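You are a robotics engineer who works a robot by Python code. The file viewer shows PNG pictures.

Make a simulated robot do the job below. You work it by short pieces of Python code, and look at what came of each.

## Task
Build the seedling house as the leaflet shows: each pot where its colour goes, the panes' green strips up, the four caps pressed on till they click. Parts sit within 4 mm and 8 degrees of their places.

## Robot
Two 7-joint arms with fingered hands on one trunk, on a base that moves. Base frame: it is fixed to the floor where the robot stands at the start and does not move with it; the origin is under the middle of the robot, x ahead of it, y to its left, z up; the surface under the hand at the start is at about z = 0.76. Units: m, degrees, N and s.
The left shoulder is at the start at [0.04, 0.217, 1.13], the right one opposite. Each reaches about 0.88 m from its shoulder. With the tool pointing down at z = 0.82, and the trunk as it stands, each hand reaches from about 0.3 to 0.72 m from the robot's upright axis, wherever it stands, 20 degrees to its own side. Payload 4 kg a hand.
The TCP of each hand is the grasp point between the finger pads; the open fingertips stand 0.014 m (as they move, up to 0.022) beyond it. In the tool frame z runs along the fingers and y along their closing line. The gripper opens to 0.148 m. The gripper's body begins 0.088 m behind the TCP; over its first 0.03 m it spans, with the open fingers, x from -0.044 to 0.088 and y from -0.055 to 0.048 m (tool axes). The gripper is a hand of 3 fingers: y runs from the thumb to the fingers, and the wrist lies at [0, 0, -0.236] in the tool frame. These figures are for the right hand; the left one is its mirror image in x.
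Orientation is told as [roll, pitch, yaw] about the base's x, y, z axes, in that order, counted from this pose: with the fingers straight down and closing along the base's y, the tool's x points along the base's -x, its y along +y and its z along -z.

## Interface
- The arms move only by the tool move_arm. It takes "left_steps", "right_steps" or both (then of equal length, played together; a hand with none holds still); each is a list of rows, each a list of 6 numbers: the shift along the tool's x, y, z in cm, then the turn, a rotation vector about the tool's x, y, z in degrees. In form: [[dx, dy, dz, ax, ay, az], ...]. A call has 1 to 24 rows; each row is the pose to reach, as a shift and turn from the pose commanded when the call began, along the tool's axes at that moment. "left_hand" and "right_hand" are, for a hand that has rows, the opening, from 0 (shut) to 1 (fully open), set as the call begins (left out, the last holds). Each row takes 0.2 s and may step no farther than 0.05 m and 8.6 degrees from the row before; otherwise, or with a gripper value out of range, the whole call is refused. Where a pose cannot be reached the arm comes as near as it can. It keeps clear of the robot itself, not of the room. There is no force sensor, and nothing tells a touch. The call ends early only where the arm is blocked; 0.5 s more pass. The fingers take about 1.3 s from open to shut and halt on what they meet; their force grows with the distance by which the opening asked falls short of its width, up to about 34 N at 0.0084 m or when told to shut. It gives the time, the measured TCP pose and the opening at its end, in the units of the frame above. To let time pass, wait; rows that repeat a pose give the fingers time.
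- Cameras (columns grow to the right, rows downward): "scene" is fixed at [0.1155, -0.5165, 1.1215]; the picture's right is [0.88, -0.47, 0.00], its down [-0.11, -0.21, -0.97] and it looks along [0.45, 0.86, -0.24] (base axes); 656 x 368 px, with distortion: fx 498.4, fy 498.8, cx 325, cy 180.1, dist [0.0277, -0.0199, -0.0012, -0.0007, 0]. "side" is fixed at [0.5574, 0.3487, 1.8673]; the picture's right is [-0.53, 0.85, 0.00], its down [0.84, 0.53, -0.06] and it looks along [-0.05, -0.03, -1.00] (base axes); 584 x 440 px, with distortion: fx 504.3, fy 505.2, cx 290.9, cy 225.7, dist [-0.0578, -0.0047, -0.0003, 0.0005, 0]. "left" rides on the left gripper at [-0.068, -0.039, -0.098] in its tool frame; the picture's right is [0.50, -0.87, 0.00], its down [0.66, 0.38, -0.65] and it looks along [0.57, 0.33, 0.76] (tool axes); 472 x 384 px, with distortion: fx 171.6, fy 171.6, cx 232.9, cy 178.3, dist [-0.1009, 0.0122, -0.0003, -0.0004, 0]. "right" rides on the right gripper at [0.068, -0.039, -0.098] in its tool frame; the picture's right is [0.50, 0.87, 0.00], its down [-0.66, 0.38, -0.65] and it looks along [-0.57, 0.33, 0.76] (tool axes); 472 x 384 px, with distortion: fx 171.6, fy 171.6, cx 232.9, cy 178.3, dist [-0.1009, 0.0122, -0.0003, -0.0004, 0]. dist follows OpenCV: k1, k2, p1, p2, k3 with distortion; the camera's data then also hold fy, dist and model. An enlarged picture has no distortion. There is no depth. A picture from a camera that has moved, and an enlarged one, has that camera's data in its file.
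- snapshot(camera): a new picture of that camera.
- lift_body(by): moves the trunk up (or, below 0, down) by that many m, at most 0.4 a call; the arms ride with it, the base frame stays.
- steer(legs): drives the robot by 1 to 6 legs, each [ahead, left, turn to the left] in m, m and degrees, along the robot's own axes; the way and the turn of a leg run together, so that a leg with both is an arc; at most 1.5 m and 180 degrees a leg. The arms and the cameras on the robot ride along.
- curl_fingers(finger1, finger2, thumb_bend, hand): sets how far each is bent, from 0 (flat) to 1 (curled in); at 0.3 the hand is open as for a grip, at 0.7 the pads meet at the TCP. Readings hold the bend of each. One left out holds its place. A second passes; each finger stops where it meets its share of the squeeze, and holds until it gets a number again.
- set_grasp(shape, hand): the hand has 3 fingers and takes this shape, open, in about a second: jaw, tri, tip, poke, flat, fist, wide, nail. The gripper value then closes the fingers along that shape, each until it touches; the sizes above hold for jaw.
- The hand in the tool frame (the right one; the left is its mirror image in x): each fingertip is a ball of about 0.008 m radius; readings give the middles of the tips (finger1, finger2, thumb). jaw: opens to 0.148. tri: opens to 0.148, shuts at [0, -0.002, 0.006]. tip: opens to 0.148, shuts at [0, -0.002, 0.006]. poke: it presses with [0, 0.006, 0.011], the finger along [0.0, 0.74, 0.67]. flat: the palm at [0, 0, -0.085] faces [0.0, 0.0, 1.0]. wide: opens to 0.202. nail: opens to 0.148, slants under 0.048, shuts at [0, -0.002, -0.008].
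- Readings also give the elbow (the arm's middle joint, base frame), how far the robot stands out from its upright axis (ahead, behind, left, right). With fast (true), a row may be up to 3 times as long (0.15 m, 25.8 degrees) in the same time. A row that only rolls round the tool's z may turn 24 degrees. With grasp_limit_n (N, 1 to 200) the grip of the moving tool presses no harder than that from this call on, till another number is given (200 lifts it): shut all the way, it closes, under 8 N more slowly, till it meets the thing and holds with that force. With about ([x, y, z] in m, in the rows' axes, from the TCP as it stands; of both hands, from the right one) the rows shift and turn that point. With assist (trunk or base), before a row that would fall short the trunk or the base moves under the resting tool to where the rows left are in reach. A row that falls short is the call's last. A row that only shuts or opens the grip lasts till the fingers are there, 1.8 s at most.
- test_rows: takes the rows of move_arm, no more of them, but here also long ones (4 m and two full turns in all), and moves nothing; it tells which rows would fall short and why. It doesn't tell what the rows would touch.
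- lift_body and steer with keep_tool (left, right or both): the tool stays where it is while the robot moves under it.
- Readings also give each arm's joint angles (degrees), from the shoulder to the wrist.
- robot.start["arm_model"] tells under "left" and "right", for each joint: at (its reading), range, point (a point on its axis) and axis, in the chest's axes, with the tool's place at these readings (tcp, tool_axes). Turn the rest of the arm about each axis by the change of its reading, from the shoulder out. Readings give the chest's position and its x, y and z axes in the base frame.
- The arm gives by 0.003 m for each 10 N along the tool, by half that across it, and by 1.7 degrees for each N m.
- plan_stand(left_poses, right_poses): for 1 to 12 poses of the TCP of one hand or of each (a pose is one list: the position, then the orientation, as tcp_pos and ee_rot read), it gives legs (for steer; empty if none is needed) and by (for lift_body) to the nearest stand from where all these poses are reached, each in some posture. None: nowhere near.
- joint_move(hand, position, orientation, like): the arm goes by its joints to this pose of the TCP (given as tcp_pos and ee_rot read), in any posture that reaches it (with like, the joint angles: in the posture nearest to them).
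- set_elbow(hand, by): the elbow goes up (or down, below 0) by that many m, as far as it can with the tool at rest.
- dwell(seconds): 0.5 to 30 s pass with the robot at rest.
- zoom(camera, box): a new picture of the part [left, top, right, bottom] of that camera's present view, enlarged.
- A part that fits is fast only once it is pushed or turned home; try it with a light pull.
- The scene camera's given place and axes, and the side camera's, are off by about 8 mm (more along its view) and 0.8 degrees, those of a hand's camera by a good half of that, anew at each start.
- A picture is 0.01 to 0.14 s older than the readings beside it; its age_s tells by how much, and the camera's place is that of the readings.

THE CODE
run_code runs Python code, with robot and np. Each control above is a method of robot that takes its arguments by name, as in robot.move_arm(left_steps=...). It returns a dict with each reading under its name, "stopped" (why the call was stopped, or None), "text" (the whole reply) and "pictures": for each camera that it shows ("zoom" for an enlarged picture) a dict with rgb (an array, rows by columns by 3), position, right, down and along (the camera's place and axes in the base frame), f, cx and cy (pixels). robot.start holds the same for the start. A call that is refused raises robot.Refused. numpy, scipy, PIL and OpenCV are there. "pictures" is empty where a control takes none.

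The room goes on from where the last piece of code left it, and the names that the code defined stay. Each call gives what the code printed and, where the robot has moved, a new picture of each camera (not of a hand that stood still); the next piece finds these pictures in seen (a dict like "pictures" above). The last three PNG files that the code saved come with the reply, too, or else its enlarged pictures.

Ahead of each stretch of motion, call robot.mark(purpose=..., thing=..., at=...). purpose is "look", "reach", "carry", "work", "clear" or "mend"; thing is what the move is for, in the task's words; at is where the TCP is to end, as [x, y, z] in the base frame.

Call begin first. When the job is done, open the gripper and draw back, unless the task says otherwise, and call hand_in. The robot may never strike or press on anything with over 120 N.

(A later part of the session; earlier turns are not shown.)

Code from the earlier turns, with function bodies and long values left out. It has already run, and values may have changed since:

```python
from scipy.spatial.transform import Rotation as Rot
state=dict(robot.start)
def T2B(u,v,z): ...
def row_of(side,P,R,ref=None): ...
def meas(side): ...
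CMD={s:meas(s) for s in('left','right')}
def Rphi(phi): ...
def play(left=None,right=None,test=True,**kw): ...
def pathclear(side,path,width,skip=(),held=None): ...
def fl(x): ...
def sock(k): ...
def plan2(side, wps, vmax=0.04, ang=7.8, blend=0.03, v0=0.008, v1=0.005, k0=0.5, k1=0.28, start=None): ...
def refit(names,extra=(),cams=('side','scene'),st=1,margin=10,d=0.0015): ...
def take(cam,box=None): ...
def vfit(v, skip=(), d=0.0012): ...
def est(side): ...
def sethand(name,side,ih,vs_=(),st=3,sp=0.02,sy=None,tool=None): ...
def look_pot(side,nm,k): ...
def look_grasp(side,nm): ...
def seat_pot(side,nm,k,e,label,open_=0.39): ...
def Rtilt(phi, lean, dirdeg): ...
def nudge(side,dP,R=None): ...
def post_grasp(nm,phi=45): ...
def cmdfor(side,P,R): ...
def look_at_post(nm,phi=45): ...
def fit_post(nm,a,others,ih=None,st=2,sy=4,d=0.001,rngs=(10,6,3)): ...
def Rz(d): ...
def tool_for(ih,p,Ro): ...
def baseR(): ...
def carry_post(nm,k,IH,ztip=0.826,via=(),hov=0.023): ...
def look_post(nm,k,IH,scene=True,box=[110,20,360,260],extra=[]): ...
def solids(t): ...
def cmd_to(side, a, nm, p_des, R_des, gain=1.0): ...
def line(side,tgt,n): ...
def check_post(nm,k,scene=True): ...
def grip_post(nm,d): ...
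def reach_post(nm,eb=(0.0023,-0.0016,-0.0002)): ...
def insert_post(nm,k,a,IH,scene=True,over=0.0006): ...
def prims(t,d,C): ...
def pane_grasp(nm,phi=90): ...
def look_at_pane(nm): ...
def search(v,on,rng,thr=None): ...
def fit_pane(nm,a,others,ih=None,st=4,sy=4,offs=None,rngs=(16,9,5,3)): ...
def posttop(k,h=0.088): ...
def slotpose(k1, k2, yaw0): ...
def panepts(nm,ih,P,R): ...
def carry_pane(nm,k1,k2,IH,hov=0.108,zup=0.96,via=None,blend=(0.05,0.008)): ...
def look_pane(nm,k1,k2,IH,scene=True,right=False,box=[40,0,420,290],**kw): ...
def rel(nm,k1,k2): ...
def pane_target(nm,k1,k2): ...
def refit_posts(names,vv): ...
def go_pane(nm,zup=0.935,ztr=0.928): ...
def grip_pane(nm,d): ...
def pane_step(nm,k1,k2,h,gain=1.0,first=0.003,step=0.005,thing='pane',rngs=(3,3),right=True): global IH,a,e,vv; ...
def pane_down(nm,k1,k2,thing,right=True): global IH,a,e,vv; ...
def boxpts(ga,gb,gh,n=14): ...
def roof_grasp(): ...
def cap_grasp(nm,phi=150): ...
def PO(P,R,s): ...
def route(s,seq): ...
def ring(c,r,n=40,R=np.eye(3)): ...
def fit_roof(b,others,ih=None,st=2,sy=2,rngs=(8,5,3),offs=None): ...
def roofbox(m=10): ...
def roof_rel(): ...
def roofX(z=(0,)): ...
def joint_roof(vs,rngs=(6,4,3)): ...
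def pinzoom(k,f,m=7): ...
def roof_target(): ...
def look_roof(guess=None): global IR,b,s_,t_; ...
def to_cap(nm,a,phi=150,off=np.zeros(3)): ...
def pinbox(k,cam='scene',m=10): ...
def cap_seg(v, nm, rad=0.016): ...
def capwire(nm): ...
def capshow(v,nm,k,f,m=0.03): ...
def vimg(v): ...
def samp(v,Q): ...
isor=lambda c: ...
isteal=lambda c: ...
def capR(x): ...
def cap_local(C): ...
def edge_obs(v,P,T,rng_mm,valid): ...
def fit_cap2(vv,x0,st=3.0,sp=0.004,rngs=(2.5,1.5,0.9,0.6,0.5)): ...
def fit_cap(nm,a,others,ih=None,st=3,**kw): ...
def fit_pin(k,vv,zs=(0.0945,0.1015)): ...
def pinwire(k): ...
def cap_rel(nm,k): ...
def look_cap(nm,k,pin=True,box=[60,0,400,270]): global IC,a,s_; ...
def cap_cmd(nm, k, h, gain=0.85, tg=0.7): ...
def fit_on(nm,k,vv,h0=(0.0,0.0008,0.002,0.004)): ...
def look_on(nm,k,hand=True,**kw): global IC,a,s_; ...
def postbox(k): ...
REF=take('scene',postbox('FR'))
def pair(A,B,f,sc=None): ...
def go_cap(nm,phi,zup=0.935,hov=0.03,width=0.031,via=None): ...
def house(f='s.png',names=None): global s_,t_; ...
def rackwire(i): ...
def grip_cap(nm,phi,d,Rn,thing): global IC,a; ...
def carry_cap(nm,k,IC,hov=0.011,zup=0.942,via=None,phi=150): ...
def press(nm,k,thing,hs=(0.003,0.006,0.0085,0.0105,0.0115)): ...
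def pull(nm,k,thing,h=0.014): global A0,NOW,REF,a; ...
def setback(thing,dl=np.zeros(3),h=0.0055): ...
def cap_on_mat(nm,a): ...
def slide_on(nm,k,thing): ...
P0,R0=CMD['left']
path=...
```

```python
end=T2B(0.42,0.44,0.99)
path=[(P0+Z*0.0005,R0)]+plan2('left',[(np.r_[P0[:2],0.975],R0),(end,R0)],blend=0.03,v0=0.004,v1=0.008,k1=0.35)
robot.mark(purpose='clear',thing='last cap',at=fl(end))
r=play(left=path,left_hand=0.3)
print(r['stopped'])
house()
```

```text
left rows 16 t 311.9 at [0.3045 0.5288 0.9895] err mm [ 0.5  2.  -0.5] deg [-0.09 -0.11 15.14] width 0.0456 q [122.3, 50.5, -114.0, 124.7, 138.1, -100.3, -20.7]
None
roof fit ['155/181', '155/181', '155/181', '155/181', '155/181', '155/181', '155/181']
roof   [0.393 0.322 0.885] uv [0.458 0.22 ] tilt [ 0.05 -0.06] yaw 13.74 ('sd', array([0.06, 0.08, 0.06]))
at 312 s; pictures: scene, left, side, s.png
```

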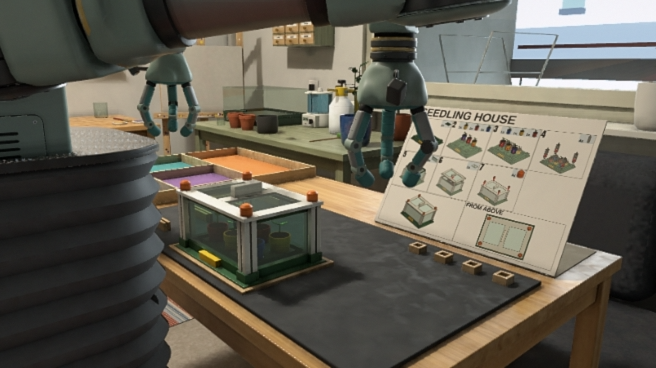

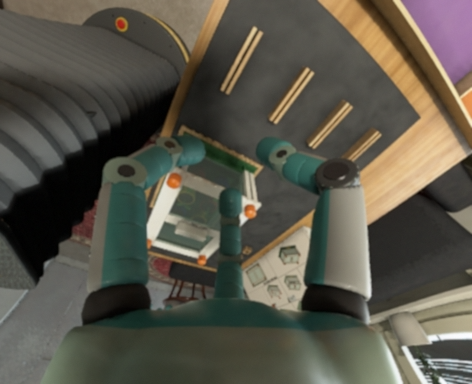

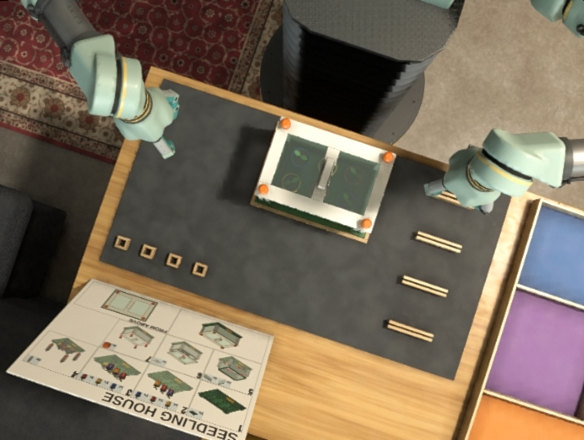

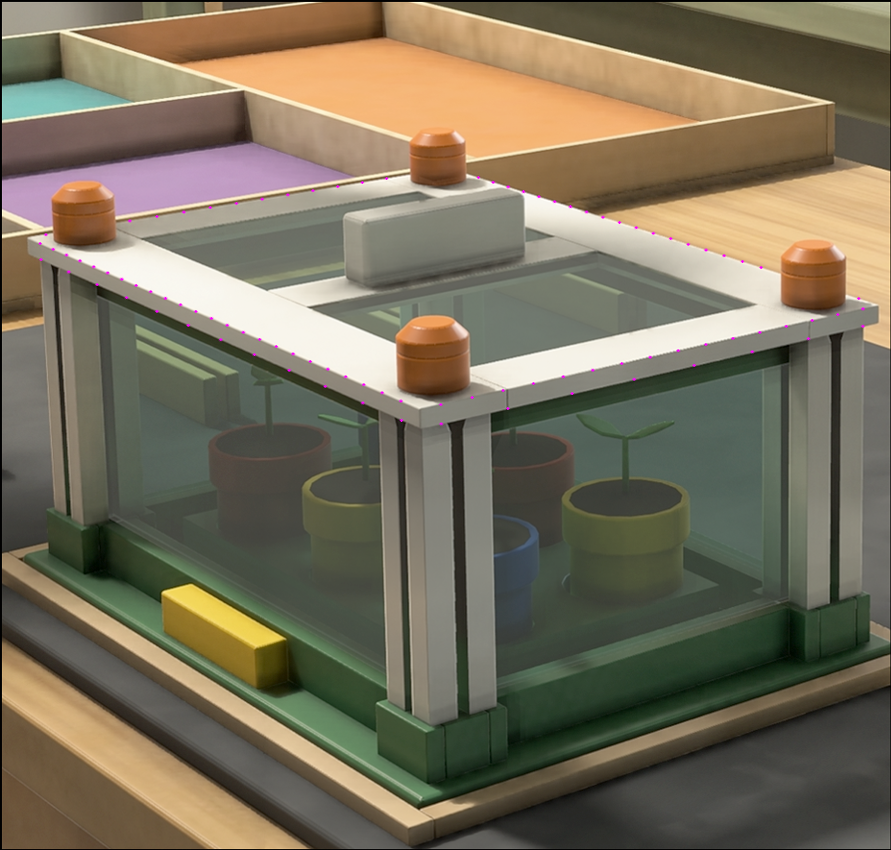

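```python
print(r['text'][:900])
from PIL import Image
a=robot.zoom(camera='side',box=[240,100,410,255])['pictures']['zoom']['rgb']
b=robot.zoom(camera='side',box=[0,270,285,440])['pictures']['zoom']['rgb']
c=robot.zoom(camera='scene',box=[370,100,615,280])['pictures']['zoom']['rgb']
Image.fromarray(a).resize((a.shape[1]*2,a.shape[0]*2),Image.LANCZOS).save('f1.png')
Image.fromarray(b[::-1,::-1].copy()).resize((b.shape[1]*2,b.shape[0]*2),Image.LANCZOS).save('f2.png')
Image.fromarray(c).resize((c.shape[1]*2,c.shape[0]*2),Image.LANCZOS).save('f3.png')
```

```text
time_s: 311.9
left_tcp_pos: [0.3047, 0.529, 0.9902]
left_ee_rot: [-1.2, -1.8, 163.7]
left_width: 0.0456
left_shape: jaw
left_bend: [0.58, 0.58, 0.58]
left_fingertips: [[-0.026, 0.0147, 0.0067], [0.026, 0.0147, 0.0061], [-0.0001, -0.0302, 0.0054]]
left_joint angles: [122.3, 50.5, -114.0, 124.7, 138.1, -100.3, -20.7]
left_elbow: [0.1271, 0.7113, 1.2669]
right_tcp_pos: [0.4986, 0.0284, 0.9765]
right_ee_rot: [0.2, -0.1, 28.3]
right_width: 0.0441
right_shape: jaw
right_bend: [0.58, 0.58, 0.58]
right_fingertips: [[0.0278, 0.0152, 0.0066], [-0.0254, 0.0156, 0.0059], [0.0, -0.0297, 0.005]]
right_joint angles: [102.8, 54.8, -95.0, 109.5, -117.4, 112.2, 93.4]
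right_elbow: [0.3676, -0.2373, 1.1902]
left joints allow a turn about the tool's z of: [190.0, -210.0]
trunk travel left (down, up): [-0.312, 0.194]
robot x, y, heading: [-0.0135, 0.1804, 13.8]
stands out: [0.516, 0.276, 0.572, 0.551]
chest p
at 312 s; pictures: f1.png, f2.png, f3.png
```

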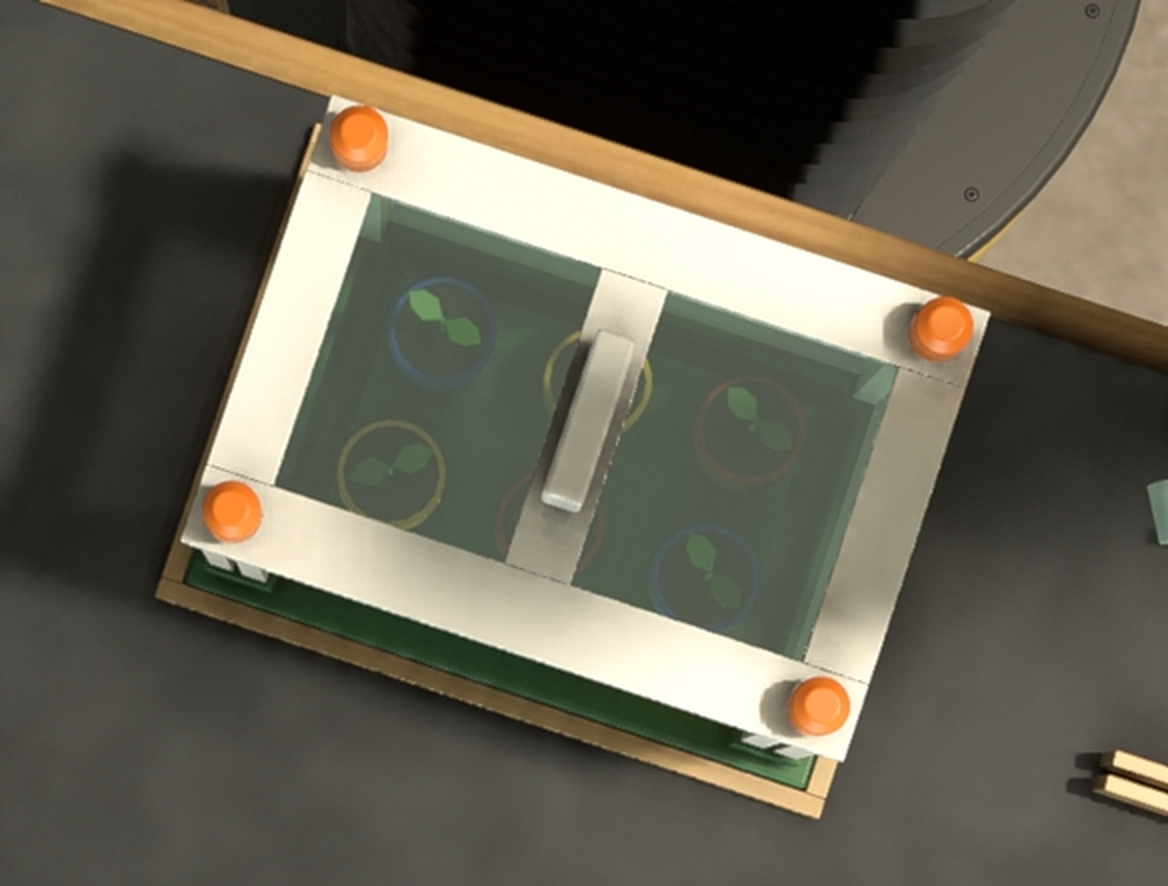

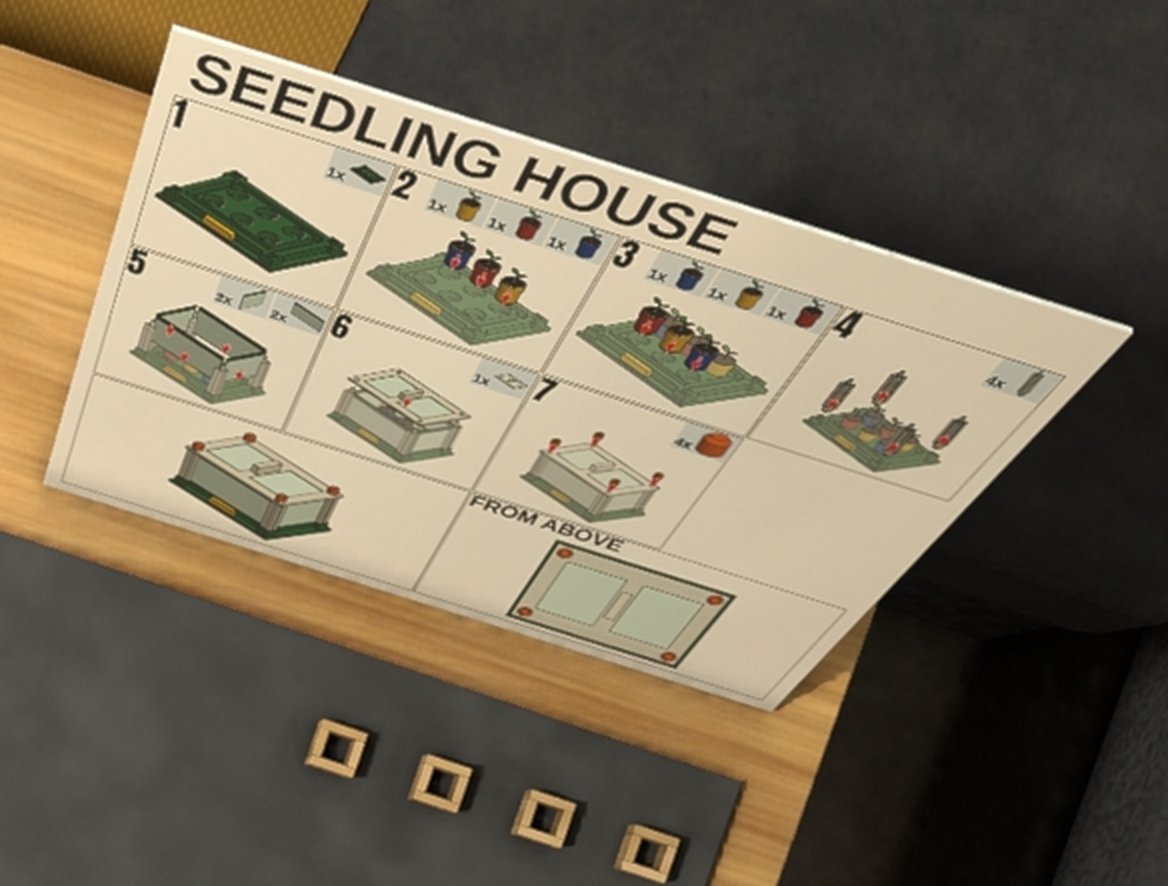

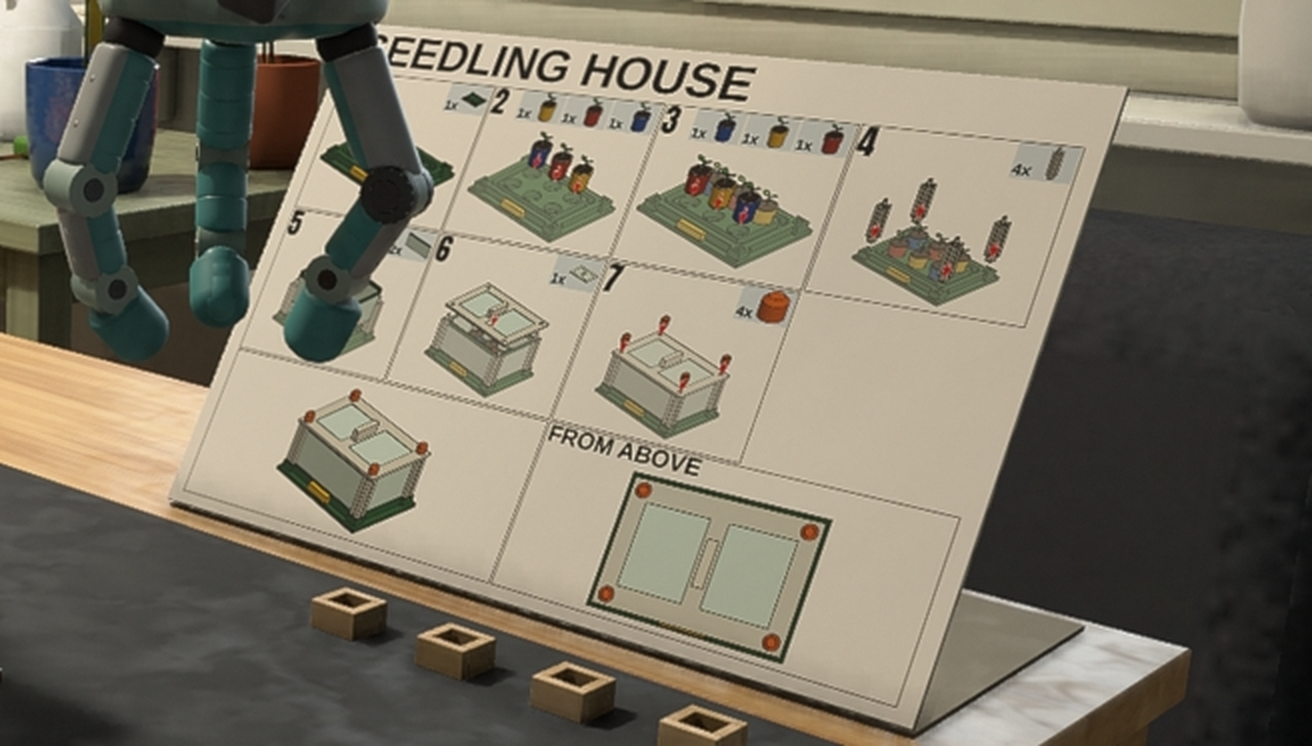

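Request:
hand_in()

```text
Handed in.
```

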